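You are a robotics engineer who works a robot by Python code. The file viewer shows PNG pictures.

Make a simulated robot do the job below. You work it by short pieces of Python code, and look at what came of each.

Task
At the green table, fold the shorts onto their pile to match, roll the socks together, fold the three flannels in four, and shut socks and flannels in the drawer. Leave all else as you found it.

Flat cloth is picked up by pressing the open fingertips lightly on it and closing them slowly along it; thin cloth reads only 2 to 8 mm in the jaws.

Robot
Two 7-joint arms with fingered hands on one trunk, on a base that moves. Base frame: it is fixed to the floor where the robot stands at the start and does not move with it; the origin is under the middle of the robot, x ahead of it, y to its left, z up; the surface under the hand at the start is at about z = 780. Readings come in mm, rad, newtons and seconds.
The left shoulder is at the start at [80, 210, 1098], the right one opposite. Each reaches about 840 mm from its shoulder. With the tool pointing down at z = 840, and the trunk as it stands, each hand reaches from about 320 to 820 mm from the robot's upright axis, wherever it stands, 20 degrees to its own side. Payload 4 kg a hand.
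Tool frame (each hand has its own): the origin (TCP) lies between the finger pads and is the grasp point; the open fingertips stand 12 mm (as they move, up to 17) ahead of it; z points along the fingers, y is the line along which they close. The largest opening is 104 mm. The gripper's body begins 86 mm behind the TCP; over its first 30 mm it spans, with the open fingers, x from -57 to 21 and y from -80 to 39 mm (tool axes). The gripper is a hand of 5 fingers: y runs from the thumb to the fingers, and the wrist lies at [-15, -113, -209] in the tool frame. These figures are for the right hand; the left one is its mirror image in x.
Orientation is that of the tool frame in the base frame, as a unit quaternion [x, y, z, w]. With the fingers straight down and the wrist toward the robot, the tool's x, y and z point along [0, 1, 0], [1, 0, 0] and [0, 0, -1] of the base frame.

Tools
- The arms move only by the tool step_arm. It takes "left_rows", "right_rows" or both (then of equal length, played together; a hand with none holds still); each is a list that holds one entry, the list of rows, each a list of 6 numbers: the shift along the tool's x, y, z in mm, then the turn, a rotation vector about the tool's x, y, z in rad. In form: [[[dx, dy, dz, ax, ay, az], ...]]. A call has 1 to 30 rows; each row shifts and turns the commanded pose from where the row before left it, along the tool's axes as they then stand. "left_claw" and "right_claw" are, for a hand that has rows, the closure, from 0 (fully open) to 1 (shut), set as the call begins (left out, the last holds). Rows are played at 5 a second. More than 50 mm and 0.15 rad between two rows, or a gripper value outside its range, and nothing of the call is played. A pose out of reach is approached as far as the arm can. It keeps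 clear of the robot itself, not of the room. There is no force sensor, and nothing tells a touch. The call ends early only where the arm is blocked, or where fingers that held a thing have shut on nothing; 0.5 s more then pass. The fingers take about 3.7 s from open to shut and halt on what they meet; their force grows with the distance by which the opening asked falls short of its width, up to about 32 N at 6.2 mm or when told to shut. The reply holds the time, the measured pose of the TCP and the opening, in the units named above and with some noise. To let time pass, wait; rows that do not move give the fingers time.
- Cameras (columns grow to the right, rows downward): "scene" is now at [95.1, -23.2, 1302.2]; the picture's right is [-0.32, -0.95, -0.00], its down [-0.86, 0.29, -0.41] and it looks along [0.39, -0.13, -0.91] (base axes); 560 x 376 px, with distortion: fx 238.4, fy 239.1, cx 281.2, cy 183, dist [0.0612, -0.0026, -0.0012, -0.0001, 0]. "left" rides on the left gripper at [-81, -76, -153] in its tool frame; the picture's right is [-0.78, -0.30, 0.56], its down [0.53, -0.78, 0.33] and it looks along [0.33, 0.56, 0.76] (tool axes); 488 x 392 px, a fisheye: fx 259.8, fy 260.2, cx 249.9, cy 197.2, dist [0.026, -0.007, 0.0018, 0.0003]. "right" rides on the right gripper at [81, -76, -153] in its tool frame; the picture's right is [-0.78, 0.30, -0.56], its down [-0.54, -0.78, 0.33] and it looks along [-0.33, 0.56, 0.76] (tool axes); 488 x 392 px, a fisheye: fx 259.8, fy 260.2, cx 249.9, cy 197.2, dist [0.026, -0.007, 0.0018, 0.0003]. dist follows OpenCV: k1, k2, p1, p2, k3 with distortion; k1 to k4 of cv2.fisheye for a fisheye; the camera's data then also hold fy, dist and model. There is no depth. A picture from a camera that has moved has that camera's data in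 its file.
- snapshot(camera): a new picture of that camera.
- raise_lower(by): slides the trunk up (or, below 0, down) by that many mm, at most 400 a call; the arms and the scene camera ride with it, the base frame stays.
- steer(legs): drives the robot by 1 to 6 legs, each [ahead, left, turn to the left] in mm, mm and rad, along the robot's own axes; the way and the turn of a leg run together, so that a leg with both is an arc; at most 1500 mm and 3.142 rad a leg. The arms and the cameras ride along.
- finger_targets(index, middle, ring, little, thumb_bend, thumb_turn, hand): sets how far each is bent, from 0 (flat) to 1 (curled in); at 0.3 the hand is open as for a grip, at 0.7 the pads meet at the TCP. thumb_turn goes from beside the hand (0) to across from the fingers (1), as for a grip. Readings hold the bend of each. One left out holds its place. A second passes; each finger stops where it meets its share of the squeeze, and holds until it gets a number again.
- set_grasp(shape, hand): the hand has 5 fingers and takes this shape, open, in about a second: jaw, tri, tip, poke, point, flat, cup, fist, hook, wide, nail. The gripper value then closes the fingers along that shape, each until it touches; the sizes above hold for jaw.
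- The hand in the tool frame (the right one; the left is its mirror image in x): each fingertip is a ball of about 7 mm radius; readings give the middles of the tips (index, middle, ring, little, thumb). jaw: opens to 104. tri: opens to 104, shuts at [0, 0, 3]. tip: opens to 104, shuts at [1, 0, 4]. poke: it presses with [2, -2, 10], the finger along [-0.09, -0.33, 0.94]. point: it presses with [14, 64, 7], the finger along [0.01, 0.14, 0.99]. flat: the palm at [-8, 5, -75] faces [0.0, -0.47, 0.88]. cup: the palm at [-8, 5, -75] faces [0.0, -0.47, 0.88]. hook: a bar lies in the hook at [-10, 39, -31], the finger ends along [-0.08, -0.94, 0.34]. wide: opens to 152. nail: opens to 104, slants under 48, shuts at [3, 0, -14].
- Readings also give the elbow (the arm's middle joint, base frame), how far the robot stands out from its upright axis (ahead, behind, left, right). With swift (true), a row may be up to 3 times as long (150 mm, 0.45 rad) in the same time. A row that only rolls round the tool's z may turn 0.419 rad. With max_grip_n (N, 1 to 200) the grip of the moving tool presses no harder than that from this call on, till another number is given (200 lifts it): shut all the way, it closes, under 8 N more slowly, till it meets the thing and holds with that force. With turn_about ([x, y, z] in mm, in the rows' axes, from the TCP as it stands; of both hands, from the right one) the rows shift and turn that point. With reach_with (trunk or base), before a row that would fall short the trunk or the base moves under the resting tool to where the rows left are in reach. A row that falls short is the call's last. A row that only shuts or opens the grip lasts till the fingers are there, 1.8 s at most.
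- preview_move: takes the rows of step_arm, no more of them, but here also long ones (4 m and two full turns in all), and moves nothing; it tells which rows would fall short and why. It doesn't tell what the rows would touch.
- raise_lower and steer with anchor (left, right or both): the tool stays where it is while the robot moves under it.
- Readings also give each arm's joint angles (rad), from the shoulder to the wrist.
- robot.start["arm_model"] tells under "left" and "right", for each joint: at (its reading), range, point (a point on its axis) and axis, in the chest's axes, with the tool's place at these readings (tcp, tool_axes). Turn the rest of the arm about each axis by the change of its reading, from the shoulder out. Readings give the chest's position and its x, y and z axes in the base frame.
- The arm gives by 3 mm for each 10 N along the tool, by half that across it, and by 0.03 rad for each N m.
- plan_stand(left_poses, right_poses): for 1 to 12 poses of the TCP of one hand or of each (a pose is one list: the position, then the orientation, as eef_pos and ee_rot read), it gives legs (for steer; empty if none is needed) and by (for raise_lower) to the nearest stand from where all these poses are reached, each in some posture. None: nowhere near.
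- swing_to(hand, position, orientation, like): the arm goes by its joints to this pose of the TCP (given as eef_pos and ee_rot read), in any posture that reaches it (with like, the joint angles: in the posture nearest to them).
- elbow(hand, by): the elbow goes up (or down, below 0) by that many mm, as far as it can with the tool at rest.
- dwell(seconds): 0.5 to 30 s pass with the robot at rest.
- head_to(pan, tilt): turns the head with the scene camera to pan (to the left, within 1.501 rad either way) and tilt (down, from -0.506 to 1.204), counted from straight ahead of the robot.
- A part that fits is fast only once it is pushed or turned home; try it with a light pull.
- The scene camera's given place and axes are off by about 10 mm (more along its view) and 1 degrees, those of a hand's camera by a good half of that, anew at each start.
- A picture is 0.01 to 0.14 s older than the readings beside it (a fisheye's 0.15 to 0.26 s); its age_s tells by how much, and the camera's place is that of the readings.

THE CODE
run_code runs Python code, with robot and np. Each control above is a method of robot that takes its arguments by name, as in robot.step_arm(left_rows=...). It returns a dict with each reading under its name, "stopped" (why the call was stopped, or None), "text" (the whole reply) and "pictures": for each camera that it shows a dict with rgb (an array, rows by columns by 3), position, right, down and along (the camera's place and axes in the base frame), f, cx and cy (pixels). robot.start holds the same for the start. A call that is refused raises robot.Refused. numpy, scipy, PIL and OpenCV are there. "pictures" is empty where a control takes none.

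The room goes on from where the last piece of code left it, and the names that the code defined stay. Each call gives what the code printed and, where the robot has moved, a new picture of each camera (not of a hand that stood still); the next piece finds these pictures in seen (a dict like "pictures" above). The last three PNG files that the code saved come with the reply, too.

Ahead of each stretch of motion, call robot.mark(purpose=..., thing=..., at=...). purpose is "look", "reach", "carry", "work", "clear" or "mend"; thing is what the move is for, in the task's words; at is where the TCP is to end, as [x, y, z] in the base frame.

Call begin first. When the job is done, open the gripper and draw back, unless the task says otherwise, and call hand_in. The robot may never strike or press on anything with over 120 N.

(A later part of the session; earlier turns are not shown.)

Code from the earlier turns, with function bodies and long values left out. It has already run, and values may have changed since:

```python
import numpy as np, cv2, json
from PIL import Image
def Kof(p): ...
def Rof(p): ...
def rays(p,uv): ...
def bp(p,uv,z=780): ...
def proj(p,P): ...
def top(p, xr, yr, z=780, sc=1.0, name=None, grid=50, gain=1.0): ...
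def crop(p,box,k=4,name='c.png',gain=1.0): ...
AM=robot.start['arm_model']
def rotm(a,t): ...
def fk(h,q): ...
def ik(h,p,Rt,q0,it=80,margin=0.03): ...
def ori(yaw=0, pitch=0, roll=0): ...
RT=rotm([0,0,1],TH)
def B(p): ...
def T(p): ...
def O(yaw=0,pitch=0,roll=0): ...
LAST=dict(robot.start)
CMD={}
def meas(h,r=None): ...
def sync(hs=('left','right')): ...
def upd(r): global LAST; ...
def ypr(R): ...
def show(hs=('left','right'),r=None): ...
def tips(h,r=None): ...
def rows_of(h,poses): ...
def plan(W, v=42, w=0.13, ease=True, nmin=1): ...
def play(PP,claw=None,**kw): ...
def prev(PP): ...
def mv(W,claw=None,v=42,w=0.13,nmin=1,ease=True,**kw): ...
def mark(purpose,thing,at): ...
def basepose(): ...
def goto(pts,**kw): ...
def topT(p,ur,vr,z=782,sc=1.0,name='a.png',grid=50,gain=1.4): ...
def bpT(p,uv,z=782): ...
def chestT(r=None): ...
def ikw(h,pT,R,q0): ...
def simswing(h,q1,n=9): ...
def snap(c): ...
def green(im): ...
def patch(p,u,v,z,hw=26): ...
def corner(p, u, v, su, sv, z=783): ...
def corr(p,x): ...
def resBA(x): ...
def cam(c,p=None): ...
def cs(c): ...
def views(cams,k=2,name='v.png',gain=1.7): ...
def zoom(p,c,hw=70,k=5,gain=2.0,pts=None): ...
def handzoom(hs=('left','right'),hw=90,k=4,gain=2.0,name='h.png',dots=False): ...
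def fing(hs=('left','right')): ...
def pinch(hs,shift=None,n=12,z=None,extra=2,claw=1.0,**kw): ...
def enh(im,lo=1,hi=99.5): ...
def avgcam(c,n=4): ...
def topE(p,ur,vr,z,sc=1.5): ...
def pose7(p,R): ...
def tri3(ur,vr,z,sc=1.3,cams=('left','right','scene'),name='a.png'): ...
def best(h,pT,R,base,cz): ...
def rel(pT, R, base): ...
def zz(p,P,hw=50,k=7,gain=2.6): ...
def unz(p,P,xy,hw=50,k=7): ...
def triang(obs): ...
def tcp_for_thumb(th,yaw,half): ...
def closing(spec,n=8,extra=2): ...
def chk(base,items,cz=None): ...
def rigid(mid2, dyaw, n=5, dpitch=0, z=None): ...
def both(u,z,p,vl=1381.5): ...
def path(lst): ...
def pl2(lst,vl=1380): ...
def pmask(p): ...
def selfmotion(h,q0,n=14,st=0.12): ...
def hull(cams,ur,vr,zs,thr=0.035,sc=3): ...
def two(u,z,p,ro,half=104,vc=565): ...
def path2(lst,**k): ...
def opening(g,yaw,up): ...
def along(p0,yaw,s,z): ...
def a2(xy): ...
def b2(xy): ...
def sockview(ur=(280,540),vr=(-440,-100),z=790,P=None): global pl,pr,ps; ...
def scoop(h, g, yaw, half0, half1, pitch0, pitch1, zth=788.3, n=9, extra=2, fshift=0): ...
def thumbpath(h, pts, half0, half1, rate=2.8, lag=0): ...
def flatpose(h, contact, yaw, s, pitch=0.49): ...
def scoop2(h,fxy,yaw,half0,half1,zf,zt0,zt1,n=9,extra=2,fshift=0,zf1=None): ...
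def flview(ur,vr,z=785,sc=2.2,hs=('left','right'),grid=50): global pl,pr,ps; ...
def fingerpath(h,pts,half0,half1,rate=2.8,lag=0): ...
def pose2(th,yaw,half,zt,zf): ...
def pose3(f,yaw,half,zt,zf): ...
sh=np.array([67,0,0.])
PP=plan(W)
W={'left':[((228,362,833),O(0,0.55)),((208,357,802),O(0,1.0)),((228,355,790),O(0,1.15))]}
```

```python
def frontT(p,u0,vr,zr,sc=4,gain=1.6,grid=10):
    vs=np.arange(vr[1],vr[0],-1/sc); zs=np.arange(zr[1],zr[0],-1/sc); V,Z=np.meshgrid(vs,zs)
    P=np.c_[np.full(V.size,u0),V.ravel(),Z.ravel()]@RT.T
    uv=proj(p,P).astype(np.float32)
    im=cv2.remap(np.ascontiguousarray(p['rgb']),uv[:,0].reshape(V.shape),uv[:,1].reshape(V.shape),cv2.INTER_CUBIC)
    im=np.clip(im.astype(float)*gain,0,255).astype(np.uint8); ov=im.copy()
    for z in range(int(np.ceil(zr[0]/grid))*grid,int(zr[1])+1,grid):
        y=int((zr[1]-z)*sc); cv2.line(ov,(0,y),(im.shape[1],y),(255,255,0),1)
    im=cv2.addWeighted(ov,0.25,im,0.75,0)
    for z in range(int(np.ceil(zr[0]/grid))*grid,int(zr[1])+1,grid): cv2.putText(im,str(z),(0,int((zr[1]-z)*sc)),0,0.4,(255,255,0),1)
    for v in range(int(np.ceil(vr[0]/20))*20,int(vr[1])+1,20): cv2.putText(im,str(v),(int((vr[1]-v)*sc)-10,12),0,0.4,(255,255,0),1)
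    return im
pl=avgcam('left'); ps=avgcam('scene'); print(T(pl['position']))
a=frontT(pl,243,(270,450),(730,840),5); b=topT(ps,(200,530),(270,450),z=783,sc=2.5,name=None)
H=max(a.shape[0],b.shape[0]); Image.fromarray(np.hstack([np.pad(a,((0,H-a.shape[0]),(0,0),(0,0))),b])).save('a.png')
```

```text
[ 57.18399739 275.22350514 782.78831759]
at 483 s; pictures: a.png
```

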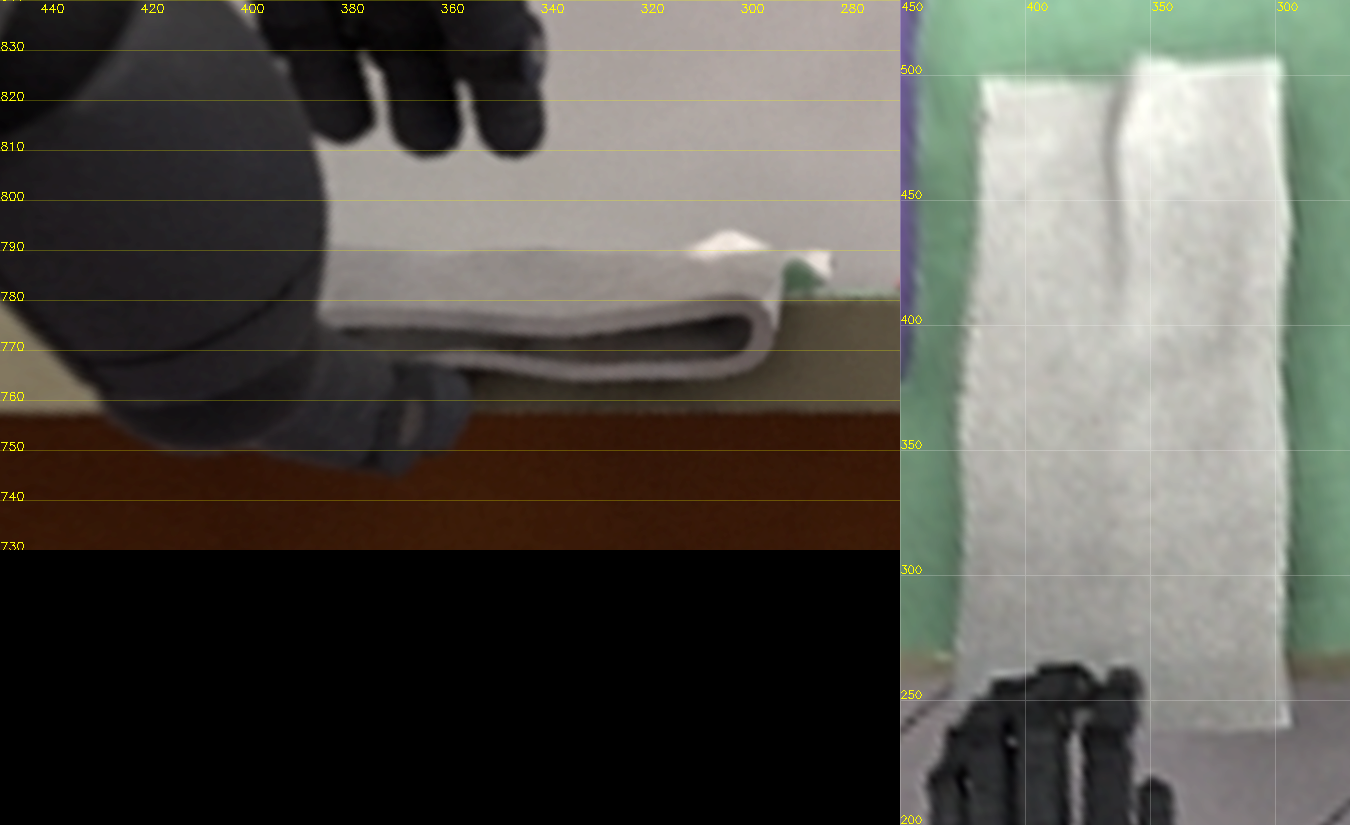

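```python
def thp(th,yaw,pt,half):
    R=O(yaw,pt); return (T(B(th)-R@np.array([0,-half,2.6])),R)
W={'left':[thp((226,356,752),0,1.15,29.3),thp((240,357,748.5),0,1.15,29.3),thp((256.5,357,748.5),0,1.15,29.3)]}
mv(W,v=14)
pts=[((256.5+2.5*s,357,748.5+30*s),0,1.15) for s in np.clip(np.arange(1,10)/7.3,0,1)]
play(thumbpath('left',pts,29.3,9.0,2.8),{'left':1})
show(['left']); fing(['left']); print(np.round(tips('left'),1))
handzoom(('left',),hw=90,k=5)
```

```text
left tcp [259.5 356.6 789.8] ypr [-0.006  1.15   0.01 ] d_cmd [-0.6 -0.4  1.9] w 0.0 elbow [-65. 172. 980.] q [ 1.35 -0.56 -0.14  1.3   1.92 -1.47 -2.48]
t 486.6 chest [-101.1  133.9 1222.7] hd 0.002 out [550.0, 270.0, 290.0, 310.0]
left bend [0.66, 0.7, 0.72, 0.72, 0.7, 1.0] tips(tool) [[-6.5, 6.1, 4.8], [8.9, 5.9, 4.9], [-0.3, -8.5, 3.5]] tipz [793.4 793.2 789.5 780.6]
[[266.4 350.1 793.4]
 [266.4 365.5 793.2]
 [260.8 384.1 789.5]
 [249.2 399.7 797.1]
 [259.2 356.4 780.6]]
at 487 s; pictures: scene, left, h.png
```

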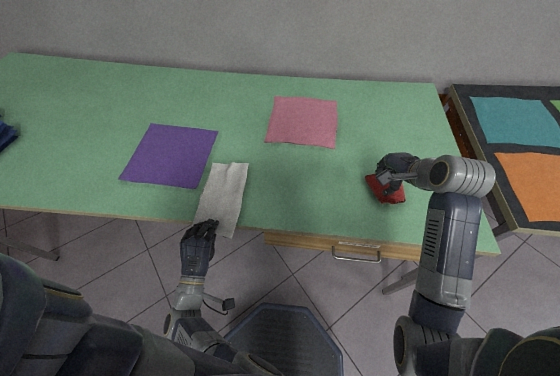

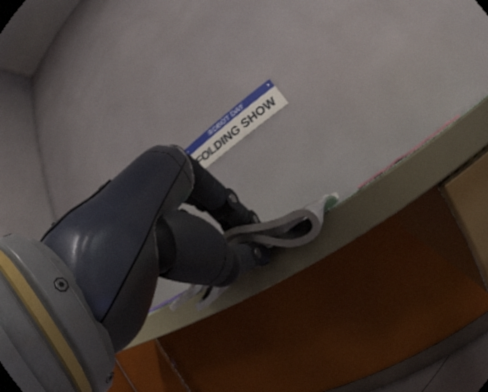

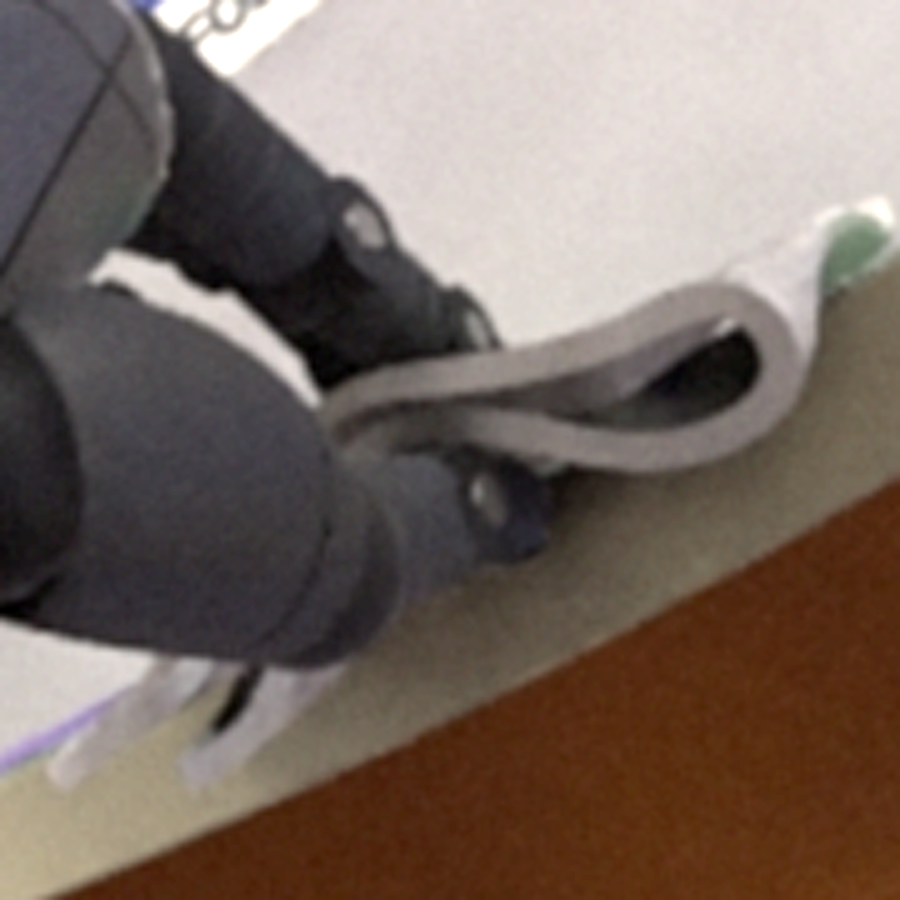

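```python
flview((200,530),(270,450),z=783,sc=2.5,hs=())
W={'left':[((268,357,832),O(0,0.85)),((305,357,882),O(0,0.38)),((360,357,900),O(0,-0.08)),((412,357,880),O(0,-0.42)),((445,357,848),O(0,-0.56))]}
PP=plan(W,v=26,w=0.11); print(len(PP['left']))
if prev(PP):
    mark('work','white flannel',(475,357,803))
    play(PP); show(['left']); fing(['left'])
    a=np.array(Image.open('a.png'))
    flview((200,560),(260,460),z=785,sc=2.3,hs=('left',))
    handzoom(('left',),hw=110,k=4)
```

```text
18
left hand would fall short: row 11 (row 11: joint 1 at its end (1 is at the shoulder); short by 4.0 mm and 0.017 rad; another posture of the arm reaches the last pose; with reach_with the robot looks for a place from which the rows are in reach)
at 487 s; pictures: scene, a.png
```

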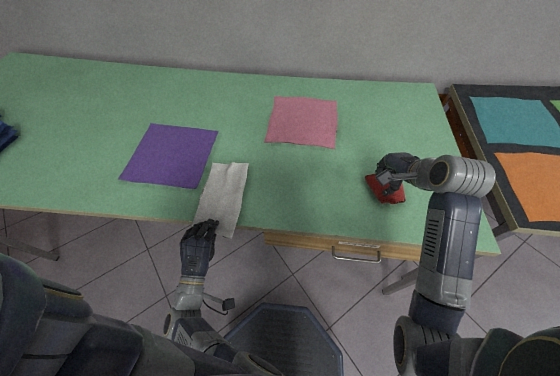

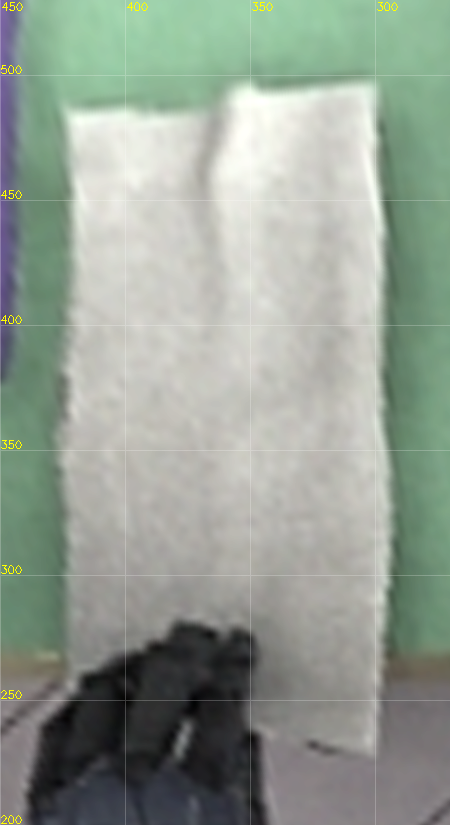

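```python
sm=selfmotion('left',LAST['left_joint angles'],n=26,st=0.16)
for sg in sm:
    print(sg)
    for x in sm[sg][::2]: print('  ',x)
```

```text
1
   ([-84.0, 181.0, 979.0], [1.23, -0.56, -0.12, 1.3, 2.01, -1.41, -2.5], 0)
   ([-118.0, 201.0, 976.0], [0.99, -0.54, -0.08, 1.3, 2.19, -1.3, -2.56], 0)
   ([-147.0, 228.0, 975.0], [0.76, -0.54, -0.04, 1.3, 2.37, -1.21, -2.65], 0)
   ([-169.0, 258.0, 975.0], [0.54, -0.53, 0.0, 1.3, 2.56, -1.14, -2.74], 0)
   ([-185.0, 290.0, 975.0], [0.32, -0.54, 0.04, 1.3, 2.75, -1.09, -2.85], 0)
   ([-189.0, 304.0, 975.0], [0.24, -0.54, 0.06, 1.3, 2.83, -1.07, -2.9], 0)
   ([-189.0, 304.0, 975.0], [0.24, -0.54, 0.06, 1.3, 2.83, -1.07, -2.9], 0)
   ([-189.0, 304.0, 975.0], [0.24, -0.54, 0.06, 1.3, 2.83, -1.07, -2.9], 0)
   ([-189.0, 304.0, 975.0], [0.24, -0.54, 0.06, 1.3, 2.83, -1.07, -2.9], 0)
   ([-189.0, 304.0, 975.0], [0.24, -0.54, 0.06, 1.3, 2.83, -1.07, -2.9], 0)
   ([-189.0, 304.0, 975.0], [0.24, -0.54, 0.06, 1.3, 2.83, -1.07, -2.9], 0)
   ([-189.0, 304.0, 975.0], [0.24, -0.54, 0.06, 1.3, 2.83, -1.07, -2.9], 0)
   ([-189.0, 304.0, 975.0], [0.24, -0.54, 0.06, 1.3, 2.83, -1.07, -2.9], 0)
-1
   ([-45.0, 167.0, 982.0], [1.46, -0.57, -0.15, 1.3, 1.84, -1.53, -2.46], 0)
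   ([-3.0, 162.0, 985.0], [1.7, -0.6, -0.17, 1.3, 1.67, -1.66, -2.43], 0)
   ([23.0, 163.0, 988.0], [1.84, -0.61, -0.18, 1.3, 1.56, -1.74, -2.43], 0)
   ([23.0, 163.0, 988.0], [1.84, -0.61, -0.18, 1.3, 1.56, -1.74, -2.43], 0)
   ([23.0, 163.0, 988.0], [1.84, -0.61, -0.18, 1.3, 1.56, -1.74, -2.43], 0)
   ([23.0, 163.0, 988.0], [1.84, -0.61, -0.18, 1.3, 1.56, -1.74, -2.43], 0)
   ([23.0, 163.0, 988.0], [1.84, -0.61, -0.18, 1.3, 1.56, -1.74, -2.43], 0)
   ([23.0, 163.0, 988.0], [1.84, -0.61, -0.18, 1.3, 1.56, -1.74, -2.43], 0)
   ([23.0, 163.0, 988.0], [1.84, -0.61, -0.18, 1.3, 1.56, -1.74, -2.43], 0)
   ([23.0, 163.0, 988.0], [1.84, -0.61, -0.18, 1.3, 1.56, -1.74, -2.43], 0)
   ([23.0, 163.0, 988.0], [1.84, -0.61, -0.18, 1.3, 1.56, -1.74, -2.43], 0)
   ([23.0, 163.0, 988.0], [1.84, -0.61, -0.18, 1.3, 1.56, -1.74, -2.43], 0)
   ([23.0, 163.0, 988.0], [1.84, -0.61, -0.18, 1.3, 1.56, -1.74, -2.43], 0)
at 487 s; pictures: none, as the robot has not moved
```

```python
mark('work','white flannel',(475,357,803))
W={'left':[((268,357,832),O(0,0.85)),((308,357,882),O(0,0.33))]}
mv(W,v=26,w=0.12); show(['left']); fing(['left'])
sm=selfmotion('left',LAST['left_joint angles'],n=26,st=0.16)
for x in sm[1][::2]: print('  ',x)
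```

```text
left tcp [308.3 357.4 882.9] ypr [ 0.003  0.332 -0.002] d_cmd [0.3 0.4 0.9] w 0.0 elbow [ -56.  141. 1004.] q [ 1.47 -0.71 -0.79  2.2   0.33 -1.04 -1.06]
t 489.0 chest [-100.1  134.  1222.8] hd 0.002 out [550.0, 270.0, 290.0, 310.0]
left bend [0.67, 0.7, 0.72, 0.72, 0.7, 1.0] tips(tool) [[-6.4, 5.3, 5.4], [6.6, 4.8, 5.2], [-0.7, -10.0, 4.2]] tipz [879.5 879.5 883.2 875.7]
   ([-74.0, 159.0, 992.0], [1.37, -0.65, -0.76, 2.2, 0.32, -1.02, -0.96], 0)
   ([-101.0, 196.0, 974.0], [1.16, -0.54, -0.66, 2.2, 0.31, -0.97, -0.78], 0)
   ([-121.0, 230.0, 963.0], [0.93, -0.47, -0.53, 2.2, 0.28, -0.93, -0.62], 0)
   ([-134.0, 262.0, 956.0], [0.69, -0.42, -0.37, 2.2, 0.26, -0.9, -0.49], 0)
   ([-143.0, 290.0, 953.0], [0.46, -0.39, -0.21, 2.2, 0.23, -0.88, -0.36], 0)
   ([-150.0, 318.0, 952.0], [0.22, -0.38, -0.03, 2.2, 0.2, -0.86, -0.25], 0)
   ([-154.0, 345.0, 952.0], [-0.02, -0.39, 0.15, 2.2, 0.17, -0.84, -0.13], 0)
   ([-156.0, 374.0, 955.0], [-0.26, -0.41, 0.32, 2.2, 0.13, -0.83, -0.01], 0)
   ([-156.0, 406.0, 960.0], [-0.49, -0.45, 0.47, 2.2, 0.09, -0.81, 0.14], 0)
   ([-152.0, 441.0, 969.0], [-0.71, -0.51, 0.61, 2.2, 0.04, -0.81, 0.3], 0)
   ([-143.0, 481.0, 983.0], [-0.92, -0.6, 0.72, 2.2, -0.03, -0.81, 0.49], 0)
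   ([-127.0, 522.0, 1002.0], [-1.11, -0.7, 0.79, 2.2, -0.09, -0.82, 0.7], 0)
   ([-104.0, 560.0, 1029.0], [-1.27, -0.82, 0.82, 2.2, -0.16, -0.84, 0.93], 0)
at 489 s; pictures: scene, left
```

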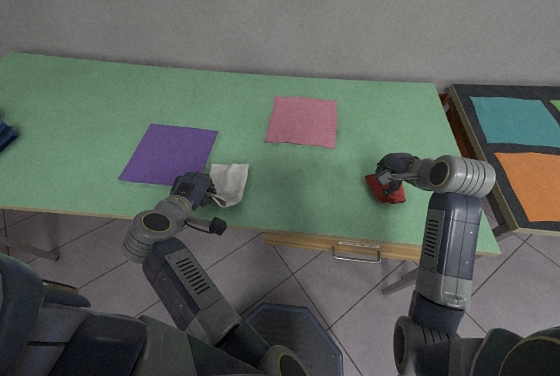

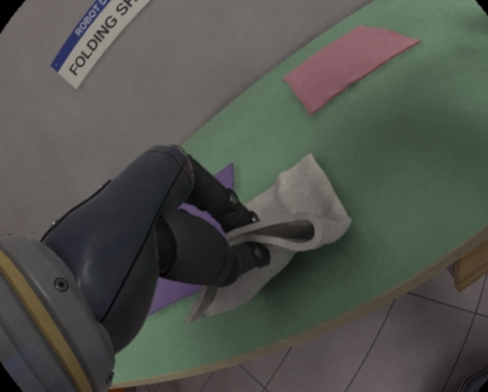

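```python
r=upd(robot.elbow(hand='left',by=-52)); show(['left'])
W={'left':[((360,357,900),O(0,-0.08)),((410,357,880),O(0,-0.42)),((440,357,850),O(0,-0.56))]}
PP=plan(W,v=26,w=0.11); print(len(PP['left']))
if prev(PP):
    play(PP); show(['left']); fing(['left'])
    flview((230,560),(260,460),z=785,sc=2.3,hs=('left',))
    handzoom(('left',),hw=110,k=4)
```

```text
left tcp [308.1 356.7 882.5] ypr [-0.     0.334 -0.002] d_cmd [ 0.1 -0.3  0.5] w 0.0 elbow [-99. 190. 976.] q [ 1.18 -0.56 -0.67  2.2   0.31 -0.97 -0.8 ]
t 490.5 chest [-100.6  134.4 1222.2] hd 0.002 out [550.0, 270.0, 300.0, 310.0]
10
every row is in reach
left tcp [439.2 357.8 850.3] ypr [ 0.001 -0.559 -0.003] d_cmd [-0.8  0.8  0.3] w 0.0 elbow [ 173.  472. 1033.] q [ 0.51  0.93 -0.94  1.08  0.69 -1.62  0.3 ]
t 494.0 chest [ -99.3  134.9 1222.4] hd 0.002 out [620.0, 270.0, 410.0, 310.0]
left bend [0.68, 0.7, 0.72, 0.72, 0.7, 1.0] tips(tool) [[-7.0, 5.3, 5.3], [6.6, 4.8, 4.4], [-0.1, -10.9, 3.5]] tipz [843.  844.  850.3 853.1]
at 494 s; pictures: scene, left, a.png, h.png
```

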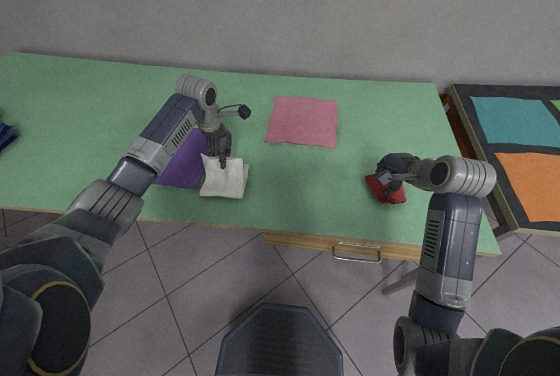

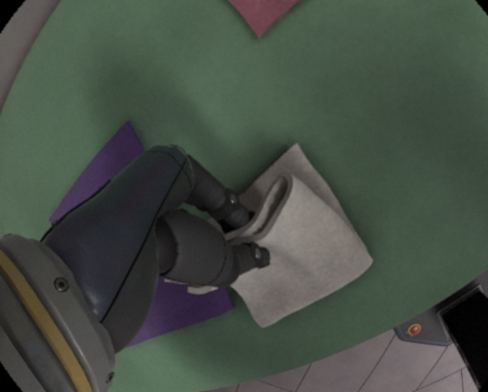

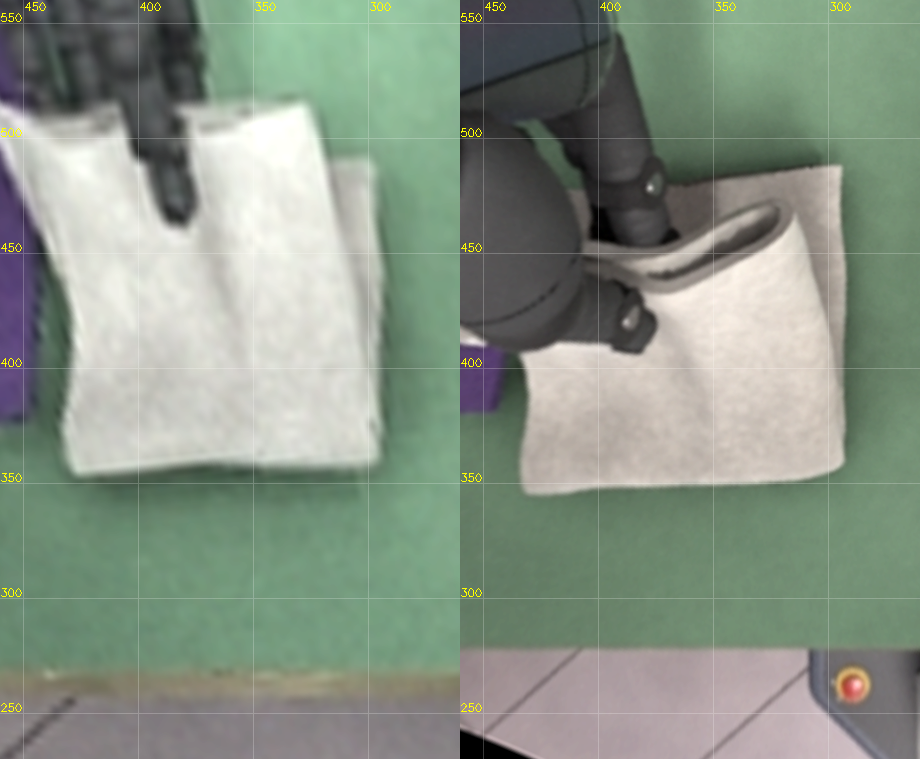

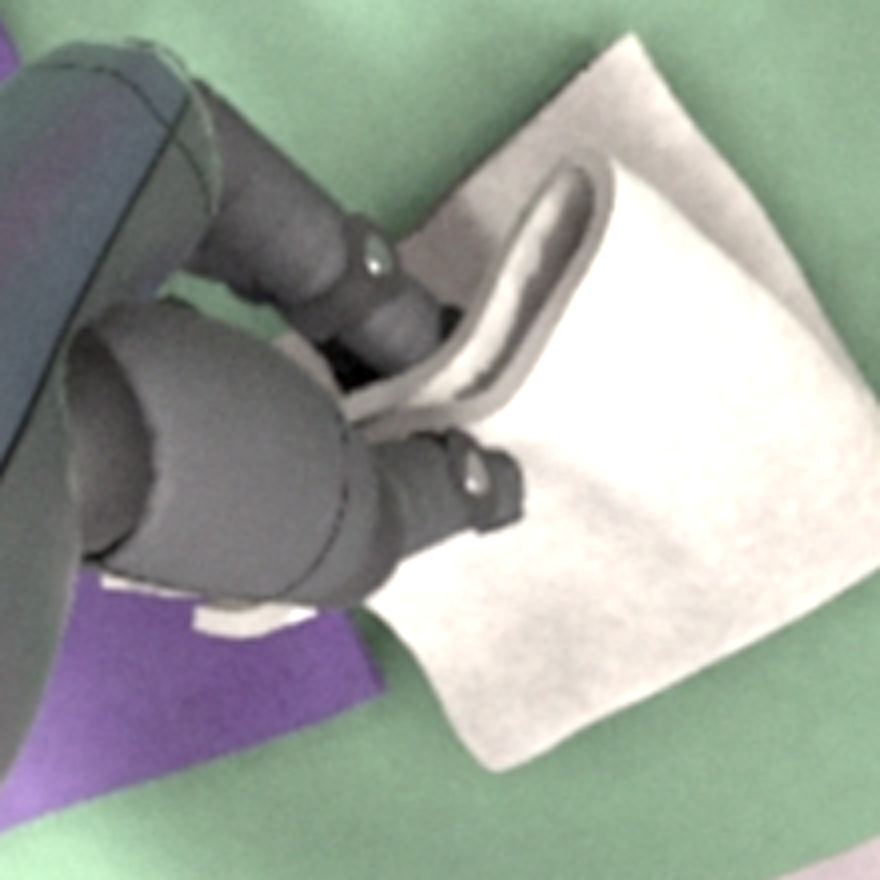

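```python
mv({'left':[((452,356,828),O(0,-0.6)),((457,355,811),O(0,-0.62))]},v=14)
f0=tips('left')[:2].mean(0); f0[1]=355; print(f0)
du=[0,0,2,6,12,19,27,35,43,50,56,60]; dz=[0,0,0,0,0,0,0,1,4,10,20,32]
pts=[((f0[0]+a,355,f0[2]+b),0,-0.62+0.012*i) for i,(a,b) in enumerate(zip(du,dz))]
PP={'left':fingerpath('left',pts,6,29,2.8,0.5)}
if prev(PP):
    mark('clear','white flannel',T(PP['left'][-1][0]))
    play(PP,{'left':1-44/104}); show(['left']); fing(['left'])
    flview((300,560),(260,460),z=792,sc=3,hs=('left',))
```

```text
[458.25483933 355.         805.71770077]
every row is in reach
left tcp [493.8 355.4 856.1] ypr [ 0.004 -0.487  0.005] d_cmd [-0.7  0.4  1.3] w 44.5 elbow [ 203.  458. 1059.] q [ 0.4   1.04 -0.92  0.87  0.71 -1.49  0.26]
t 499.1 chest [ -99.   134.8 1222. ] hd 0.002 out [680.0, 270.0, 390.0, 310.0]
left bend [0.53, 0.54, 0.53, 0.53, 0.52, 1.0] tips(tool) [[-6.3, 27.9, 3.5], [10.8, 28.6, 3.8], [0.1, -30.0, 2.8]] tipz [839.9 839.4 842.3 867.7]
at 499 s; pictures: scene, left, a.png
```

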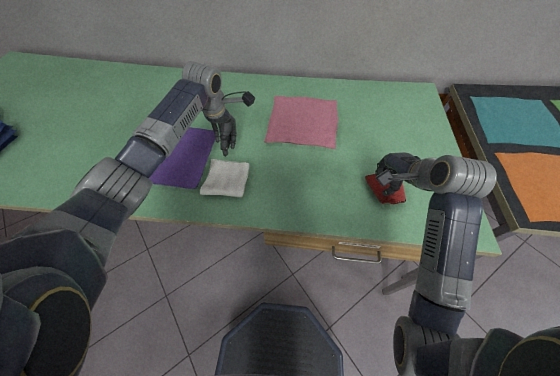

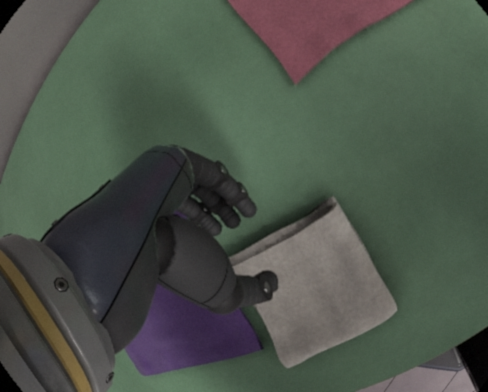

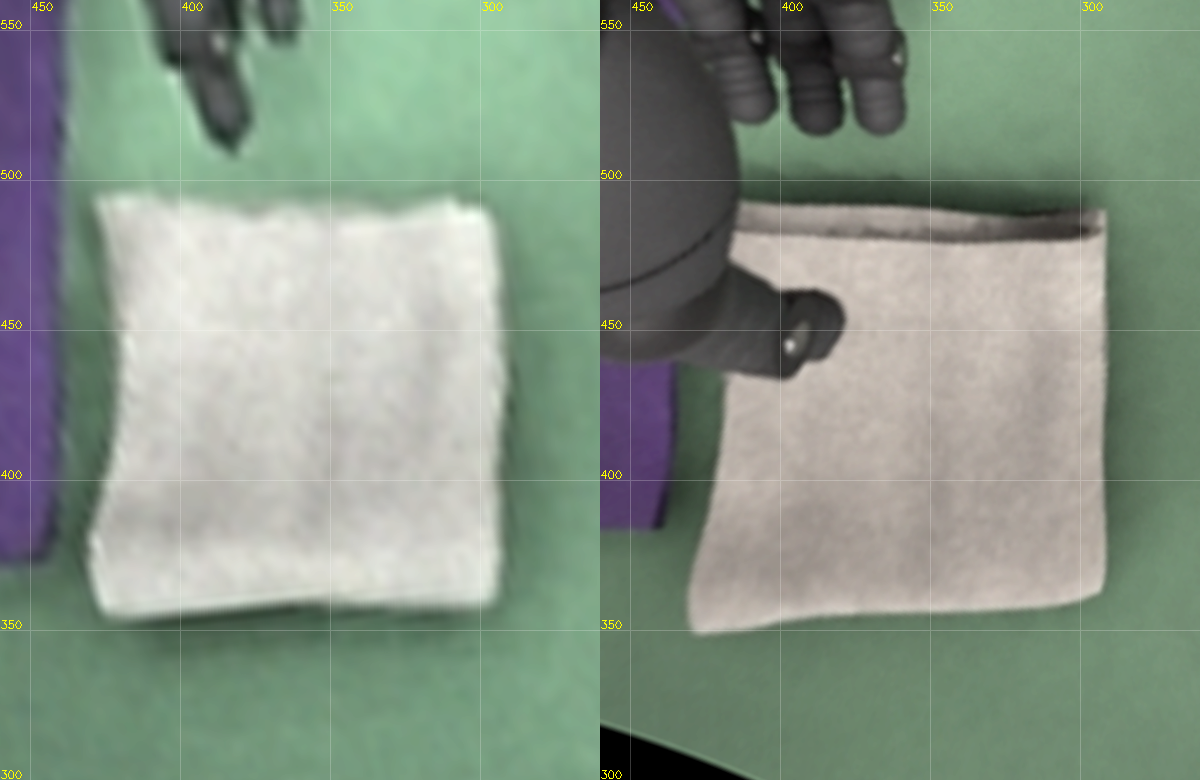

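```python
def O2(h,pitch,lean=0,yaw=0): return O(yaw,pitch)@rotm([0,1,0],-lean if h=='left' else lean)
def sim(h,q0,poses,base=None,cz=None,every=3,quiet=False):
    c,A=chestT()
    if base is not None:
        c=B([base[0],base[1],cz or c[2]]); A=RT@rotm([0,0,1],base[2])
    q=np.array(q0,float); worst=9; em=0
    for i,(p,R) in enumerate(poses):
        q,e,pts=ik(h,A.T@(p-c),A.T@R,q); rg=np.array(AM[h]['range']); m=np.min(np.minimum(q-rg[:,0],rg[:,1]-q)); worst=min(worst,m); em=max(em,e)
        if not quiet and (i%every==every-1 or i==len(poses)-1): print('  ',h,i,np.round(T(p)),np.round(q,2),'el',np.round(T(A@pts[3]+c)),'e',round(e,1),'m',round(m,2))
    return q,round(worst,2),round(em,1)
def planfrom(start,W,**k):
    old=dict(CMD)
    for h in start: CMD[h]=(B(start[h][0]),start[h][1])
    try: return plan(W,**k)
    finally: CMD.update(old)
PP=planfrom({'left':((308,357,882),O(0,.33))},{'left':[((360,357,900),O(0,-0.08)),((410,357,880),O(0,-0.42)),((440,357,850),O(0,-0.56))]},v=26,w=0.11)
sim('left',[1.18,-0.56,-0.67,2.2,0.31,-0.97,-0.8],PP['left'])
PP=planfrom({'left':((270,371,836.6),O(0,.2))},{'left':[((228,362,833),O(0,0.55)),((208,357,802),O(0,1.0)),((228,355,790),O(0,1.15))]},v=36,w=0.12)
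sim('left',[1.34,-0.65,-0.61,2.15,0.34,-1.06,-1.01],PP['left'])
print(AM['right']['range'])
flview((540,900),(-50,310),z=783,sc=2.2,hs=('left',))
```

```text
left 2 [339. 357. 898.] [ 1.44  0.15 -1.41  2.1   0.13 -1.39  0.05] el [-36. 389. 924.] e 0.0 m 0.42
   left 5 [383. 357. 894.] [ 0.84  0.69 -1.08  1.73  0.5  -1.63  0.4 ] el [ 88. 496. 985.] e 0.1 m 0.37
   left 8 [432. 357. 860.] [ 0.55  0.92 -0.98  1.18  0.7  -1.63  0.34] el [ 166.  483. 1031.] e 0.0 m 0.38
   left 9 [440. 357. 850.] [ 0.51  0.95 -0.98  1.07  0.72 -1.61  0.31] el [ 177.  476. 1037.] e 0.0 m 0.4
   left 2 [236. 364. 835.] [ 1.09 -0.82 -0.18  2.12  1.04 -0.89 -1.54] el [-131.  140. 1033.] e 0.2 m 0.33
   left 5 [214. 359. 820.] [ 1.03 -0.83  0.03  1.83  1.76 -1.07 -2.15] el [-142.  144. 1034.] e 0.1 m 0.32
   left 8 [218. 356. 794.] [ 1.07 -0.65  0.04  1.4   2.05 -1.4  -2.47] el [-115.  173.  995.] e 0.0 m 0.5
   left 9 [228. 355. 790.] [ 1.08 -0.6   0.    1.31  2.09 -1.44 -2.52] el [-108.  182.  985.] e 0.0 m 0.49
[[-1.8675, 1.8675], [-1.15192, 2.16421], [-2.56563, 2.56563], [0.03491, 2.56563], [-2.86234, 2.86234], [-2.00713, 2.00713], [-3.00197, 3.00197]]
at 499 s; pictures: a.png
```

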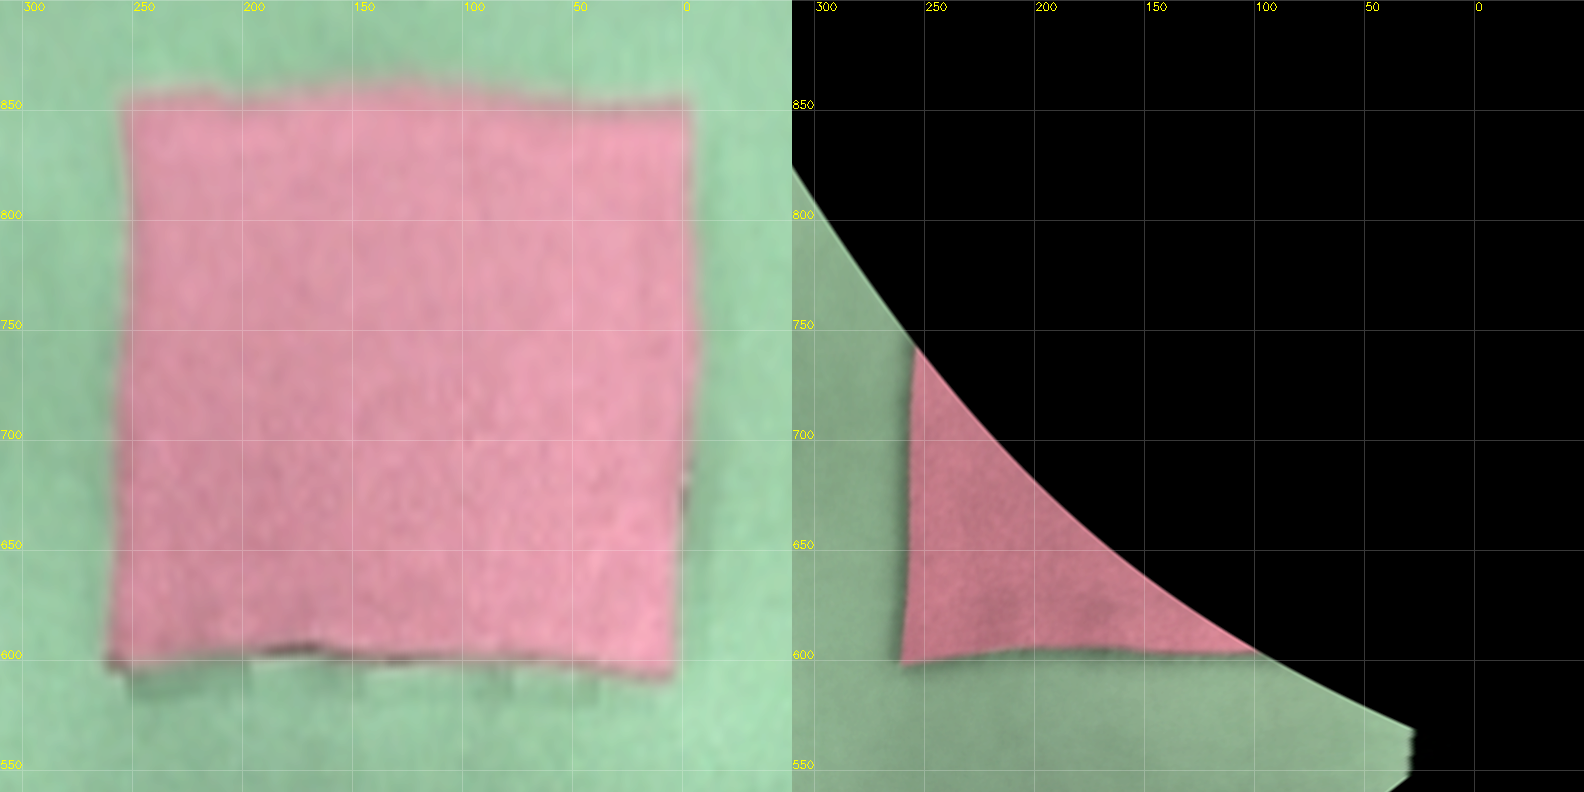

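```python
def thp2(h,th,pt,lean,half=29.3,yaw=0):
    R=O2(h,pt,lean,yaw); return (T(B(th)-R@np.array([0,-half,2.6])),R)
VV={'left':222,'right':42}
def seq(h,lean,pe=1.1):
    v=VV[h]
    return [thp2(h,(620,v,850),0.45,lean),thp2(h,(640,v,789.5),0.6,lean),thp2(h,(285,v,789.5),0.6,lean),thp2(h,(270,v,805),0.7,lean),thp2(h,(215,v,790),0.95,lean),thp2(h,(222,v,745),pe,lean),thp2(h,(257,v,745),pe,lean),
            ((260,v,788),O2(h,pe,lean)),((270,v,832),O2(h,0.8,lean)),((310,v,882),O2(h,0.35,lean)),((365,v,900),O2(h,-0.08,lean)),((415,v,880),O2(h,-0.42,lean)),((465,v,808),O2(h,-0.58,lean)),((505,v,850),O2(h,-0.48,lean))]
for lean in (0.15,0.35):
  for base,cz in (((-100,134,0),1222),((-130,134,0),1140)):
    print('lean',lean,base,cz)
    for h in ('left','right'):
        PP=plan({h:seq(h,lean)})
        print(h,sim(h,LAST[h+'_joint angles'],PP[h],base,cz,every=5,quiet=(h=='right' and lean<0.3)))
```

```text
lean 0.15 (-100, 134, 0) 1222
   left 4 [594. 248. 864.] [ 0.26  0.95 -0.93  0.92  0.46 -0.94  0.52] el [ 203.  422. 1038.] e 0.0 m 0.89
   left 9 [653. 222. 808.] [-0.1   0.71 -0.2   0.58 -1.13 -0.08  1.42] el [158. 332. 981.] e 0.2 m 0.54
   left 14 [448. 222. 808.] [ 0.43 -0.04 -0.69  1.5  -0.56 -0.25  0.69] el [-52. 345. 923.] e 0.1 m 1.06
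   left 19 [262. 222. 824.] [ 0.36 -0.77 -0.35  1.76 -0.49  0.42  0.29] el [-232.  272. 1020.] e 0.1 m 0.38
   left 24 [264. 222. 815.] [ 0.43 -0.73 -0.33  1.6  -0.47  0.68  0.24] el [-219.  263. 1010.] e 0.1 m 0.42
   left 29 [315. 222. 885.] [ 0.06 -0.29 -0.4   2.13 -0.27 -0.92  0.35] el [-124.  346.  939.] e 0.2 m 0.43
   left 34 [401. 222. 888.] [ 0.06  0.57 -0.36  1.54  0.22 -1.72  0.43] el [123. 361. 959.] e 0.0 m 0.28
   left 39 [505. 222. 850.] [-0.03  0.96 -0.32  0.74  0.33 -1.48  0.32] el [ 212.  344. 1034.] e 0.0 m 0.53
left (array([-0.03014046,  0.95508529, -0.3157002 ,  0.74469024,  0.33210745,
       -1.47990727,  0.32410469]), np.float64(0.28), np.float64(0.3))
right (array([-0.22419983,  0.94465451,  0.23735802,  0.75101414, -0.08226845,
       -1.50385113,  0.14499164]), np.float64(0.26), np.float64(0.3))
lean 0.15 (-130, 134, 0) 1140
   left 4 [594. 248. 864.] [ 0.21  1.14 -0.88  0.85  0.57 -1.06  0.47] el [ 206.  415. 1003.] e 0.0 m 0.81
   left 9 [653. 222. 808.] [ 0.1   0.87 -0.75  0.7  -0.3  -0.29  1.03] el [166. 382. 936.] e 0.0 m 0.66
   left 14 [448. 222. 808.] [ 0.62  0.16 -0.98  1.65 -0.35 -0.55  0.63] el [-32. 379. 842.] e 0.2 m 0.91
   left 19 [262. 222. 824.] [ 0.22 -0.72 -0.4   2.04  0.04  0.09 -0.2 ] el [-259.  307.  926.] e 0.2 m 0.43
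   left 24 [264. 222. 815.] [ 0.12 -0.68 -0.34  1.9   0.07  0.34 -0.19] el [-254.  327.  918.] e 0.1 m 0.47
   left 29 [315. 222. 885.] [ 1.4  -0.38 -1.6   2.22 -0.27 -1.23 -0.03] el [-90. 239. 861.] e 0.1 m 0.35
   left 34 [401. 222. 888.] [ 1.84 -1.12 -1.79  1.72 -0.93 -1.43 -0.39] el [   0.   81. 1006.] e 106.2 m 0.03
   left 39 [505. 222. 850.] [ 1.84 -1.12 -1.74  1.45 -0.95 -1.26 -0.35] el [   0.   81. 1007.] e 217.5 m 0.03
left (array([ 1.8375    , -1.12192   , -1.74271396,  1.45007593, -0.95345188,
       -1.25920727, -0.34991091]), np.float64(0.03), np.float64(217.5))
right (array([-0.08128415,  1.15633979, -0.14857348,  0.62921389,  0.22967685,
       -1.59202062,  0.26146995]), np.float64(0.1), np.float64(0.3))
lean 0.35 (-100, 134, 0) 1222
   left 4 [590. 251. 864.] [ 0.3   0.93 -0.87  0.92  0.59 -0.92  0.4 ] el [ 196.  428. 1031.] e 0.0 m 0.89
   left 9 [663. 223. 808.] [ 0.14  0.88 -1.1   0.4   0.71  0.18  0.45] el [ 200.  394. 1025.] e 0.2 m 0.36
   left 14 [457. 223. 808.] [ 0.68 -0.01 -0.81  1.44  0.79 -0.22 -0.53] el [-42. 347. 922.] e 0.1 m 1.13
   left 19 [269. 223. 825.] [ 0.59 -0.74 -0.27  1.76  1.91 -0.67 -2.05] el [-204.  229. 1013.] e 0.0 m 0.41
   left 24 [263. 222. 812.] [ 0.68 -0.7  -0.25  1.56  2.12 -0.94 -2.34] el [-187.  219. 1005.] e 0.1 m 0.45
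   left 29 [314. 222. 884.] [ 0.88 -0.53 -0.75  2.12  0.29 -0.89 -0.39] el [-136.  226.  971.] e 0.0 m 0.44
   left 34 [400. 222. 889.] [ 0.6   0.72 -1.05  1.58  0.71 -1.47  0.74] el [127. 468. 991.] e 0.1 m 0.54
   left 39 [505. 222. 850.] [ 0.26  1.02 -0.92  0.8   0.95 -1.3   0.51] el [ 216.  424. 1055.] e 0.0 m 0.7
left (array([ 0.25577601,  1.02195815, -0.92235565,  0.79768606,  0.94803577,
       -1.30372803,  0.51371985]), np.float64(0.35), np.float64(0.2))
   right 4 [537.  -7. 884.] [ 0.27  0.54 -0.43  1.37  0.31 -0.98  0.08] el [ 109. -120.  956.] e 0.0 m 1.02
   right 9 [649.  41. 808.] [ 0.25  0.9  -1.39  0.53  1.31  0.21  0.07] el [ 198. -151. 1033.] e 0.2 m 0.49
   right 14 [445.  41. 808.] [ 0.23 -0.05 -0.33  1.48  0.88 -0.24 -0.64] el [-56. -73. 924.] e 0.1 m 1.09
   right 19 [259.  41. 824.] [ 0.42 -0.73 -0.2   1.74  2.13 -0.64 -2.19] el [-219.   10. 1012.] e 0.0 m 0.42
   right 24 [264.  42. 815.] [ 0.51 -0.68 -0.21  1.59  2.23 -0.84 -2.36] el [-201.   22. 1001.] e 0.1 m 0.47
   right 29 [315.  42. 885.] [-1.84 -0.95  0.85  2.12  2.83  0.85 -1.48] el [  30. -321. 1058.] e 6.2 m 0.03
   right 34 [401.  42. 888.] [-1.84 -1.12  0.92  1.87  2.83  0.46 -1.05] el [  35. -345. 1104.] e 148.3 m 0.03
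   right 39 [505.  42. 850.] [-1.84 -1.12  0.98  1.51  2.83  0.14 -0.78] el [  35. -344. 1103.] e 237.2 m 0.03
right (array([-1.8375    , -1.12192   ,  0.98185948,  1.509094  ,  2.83234   ,
        0.14333087, -0.78398534]), np.float64(0.03), np.float64(237.2))
lean 0.35 (-130, 134, 0) 1140
   left 4 [590. 251. 864.] [ 0.24  1.11 -0.81  0.85  0.67 -1.04  0.37] el [200. 422. 995.] e 0.0 m 0.81
   left 9 [663. 223. 808.] [ 0.18  0.97 -1.    0.55  0.84 -0.04  0.26] el [183. 406. 962.] e 0.1 m 0.51
   left 14 [457. 223. 808.] [ 0.4   0.13 -0.58  1.6   0.31 -0.43  0.05] el [-34. 364. 840.] e 0.1 m 0.97
   left 19 [269. 223. 825.] [-0.37 -0.61  0.02  2.03  1.15  0.09 -0.88] el [-227.  413.  905.] e 0.1 m 0.53
   left 24 [263. 222. 812.] [-0.87 -0.65  0.18  1.86  0.94  0.57 -0.57] el [-181.  493.  912.] e 0.2 m 0.5
   left 29 [314. 222. 884.] [ 1.08 -0.12 -1.21  2.22  0.12 -1.19  0.14] el [-88. 316. 843.] e 0.1 m 0.34
   left 34 [400. 222. 889.] [ 0.48  0.94 -0.9   1.51  0.83 -1.62  0.78] el [150. 467. 953.] e 0.0 m 0.39
   left 39 [505. 222. 850.] [ 0.19  1.2  -0.83  0.7   0.97 -1.43  0.5 ] el [ 215.  411. 1019.] e 0.0 m 0.58
left (array([ 0.18886022,  1.20105632, -0.83258698,  0.6976249 ,  0.97486416,
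       -1.43142326,  0.49828883]), np.float64(0.31), np.float64(0.3))
   right 4 [537.  -7. 884.] [ 0.22  0.75 -0.38  1.34  0.34 -1.16  0.12] el [ 132. -124.  908.] e 0.0 m 0.85
   right 9 [649.  41. 808.] [ 0.11  0.82 -0.48  0.67  0.94 -0.18 -0.31] el [ 154. -106.  924.] e 0.2 m 0.63
   right 14 [445.  41. 808.] [ 0.15  0.07 -0.27  1.64  0.39 -0.46 -0.09] el [-49. -81. 840.] e 0.1 m 0.93
   right 19 [259.  41. 824.] [-0.47 -0.66  0.06  2.02  0.85  0.18 -0.55] el [-231. -164.  916.] e 0.0 m 0.49
   right 24 [264.  42. 815.] [-0.71 -0.65  0.15  1.89  0.8   0.45 -0.45] el [-202. -202.  913.] e 0.2 m 0.5
   right 29 [315.  42. 885.] [ 0.78 -0.03 -0.92  2.22  0.16 -1.22  0.22] el [-78. -71. 841.] e 0.0 m 0.34
   right 34 [401.  42. 888.] [ 0.42  0.88 -0.76  1.5   0.75 -1.68  0.71] el [ 145. -177.  938.] e 0.0 m 0.33
   right 39 [505.  42. 850.] [ 0.17  1.17 -0.7   0.7   0.87 -1.47  0.46] el [ 212. -133. 1010.] e 0.0 m 0.54
right (array([ 0.16931403,  1.16962516, -0.70359329,  0.70081312,  0.86647857,
       -1.46745782,  0.46134842]), np.float64(0.31), np.float64(0.3))
at 499 s; pictures: none, as the robot has not moved
```

```python
VV={'left':227,'right':37}
for lean in (0.1,0.15,0.2):
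    PP=plan({h:seq(h,lean) for h in VV})
    print(lean,[sim(h,LAST[h+'_joint angles'],PP[h],quiet=True)[1:] for h in VV]); prev(PP)
```

```text
0.1 [(np.float64(0.26), np.float64(0.3)), (np.float64(0.23), np.float64(0.3))]
every row is in reach
0.15 [(np.float64(0.29), np.float64(0.2)), (np.float64(0.26), np.float64(0.2))]
every row is in reach
0.2 [(np.float64(0.42), np.float64(0.3)), (np.float64(0.28), np.float64(0.2))]
every row is in reach
at 499 s; pictures: scene
```

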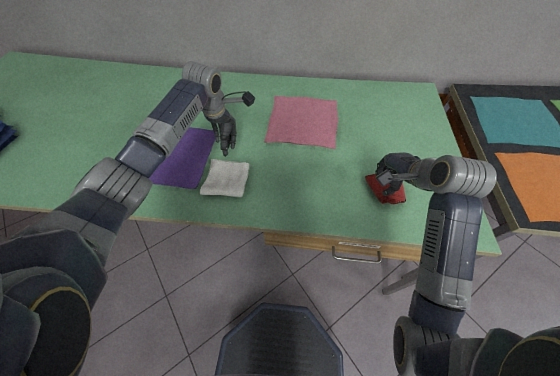

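```python
LEAN=0.17
mark('reach','pink flannel',(660,132,808))
W={h:[thp2(h,((600 if h=='left' else 560),VV[h]+(25 if h=='left' else -25),852),(0.25 if h=='left' else 0.4),LEAN),thp2(h,(640,VV[h],812),0.6,LEAN),thp2(h,(640,VV[h],795),0.6,LEAN)] for h in VV}
mv(W,{'right':1-44/104},v=36)
mv({h:[thp2(h,(640,VV[h],789),0.6,LEAN)] for h in VV},v=4,ease=False)
show(); fing(); print([np.round(tips(h)[4],1) for h in VV])
handzoom(hw=100,k=4)
```

```text
left tcp [662.8 228.7 810.1] ypr [ 0.001  0.599 -0.171] d_cmd [0.1 1.3 2.4] w 44.2 elbow [163. 325. 986.] q [-0.12  0.74 -0.07  0.53 -0.78 -0.02  0.98]
right tcp [661.6  36.2 808.8] ypr [-0.003  0.598  0.172] d_cmd [-1.1 -0.3  1.1] w 42.1 elbow [161. -58. 984.] q [-0.1   0.72 -0.08  0.55 -0.25 -0.01  0.46]
t 503.6 chest [ -98.8  134.7 1221.9] hd 0.002 out [810.0, 270.0, 280.0, 280.0]
left bend [0.53, 0.54, 0.53, 0.53, 0.53, 1.0] tips(tool) [[-6.3, 27.9, 3.5], [10.8, 28.6, 3.8], [0.0, -28.7, 3.8]] tipz [823.9 821.6 823.5 790.8]
right bend [0.53, 0.53, 0.53, 0.53, 0.54, 1.0] tips(tool) [[6.6, 29.1, 3.3], [-11.1, 29.1, 3.8], [0.0, -28.8, 2.7]] tipz [823.4 820.5 821.7 790.4]
[array([641.2, 228.1, 790.8]), array([639.3,  36.8, 790.4])]
at 504 s; pictures: scene, right, left, h.png
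```

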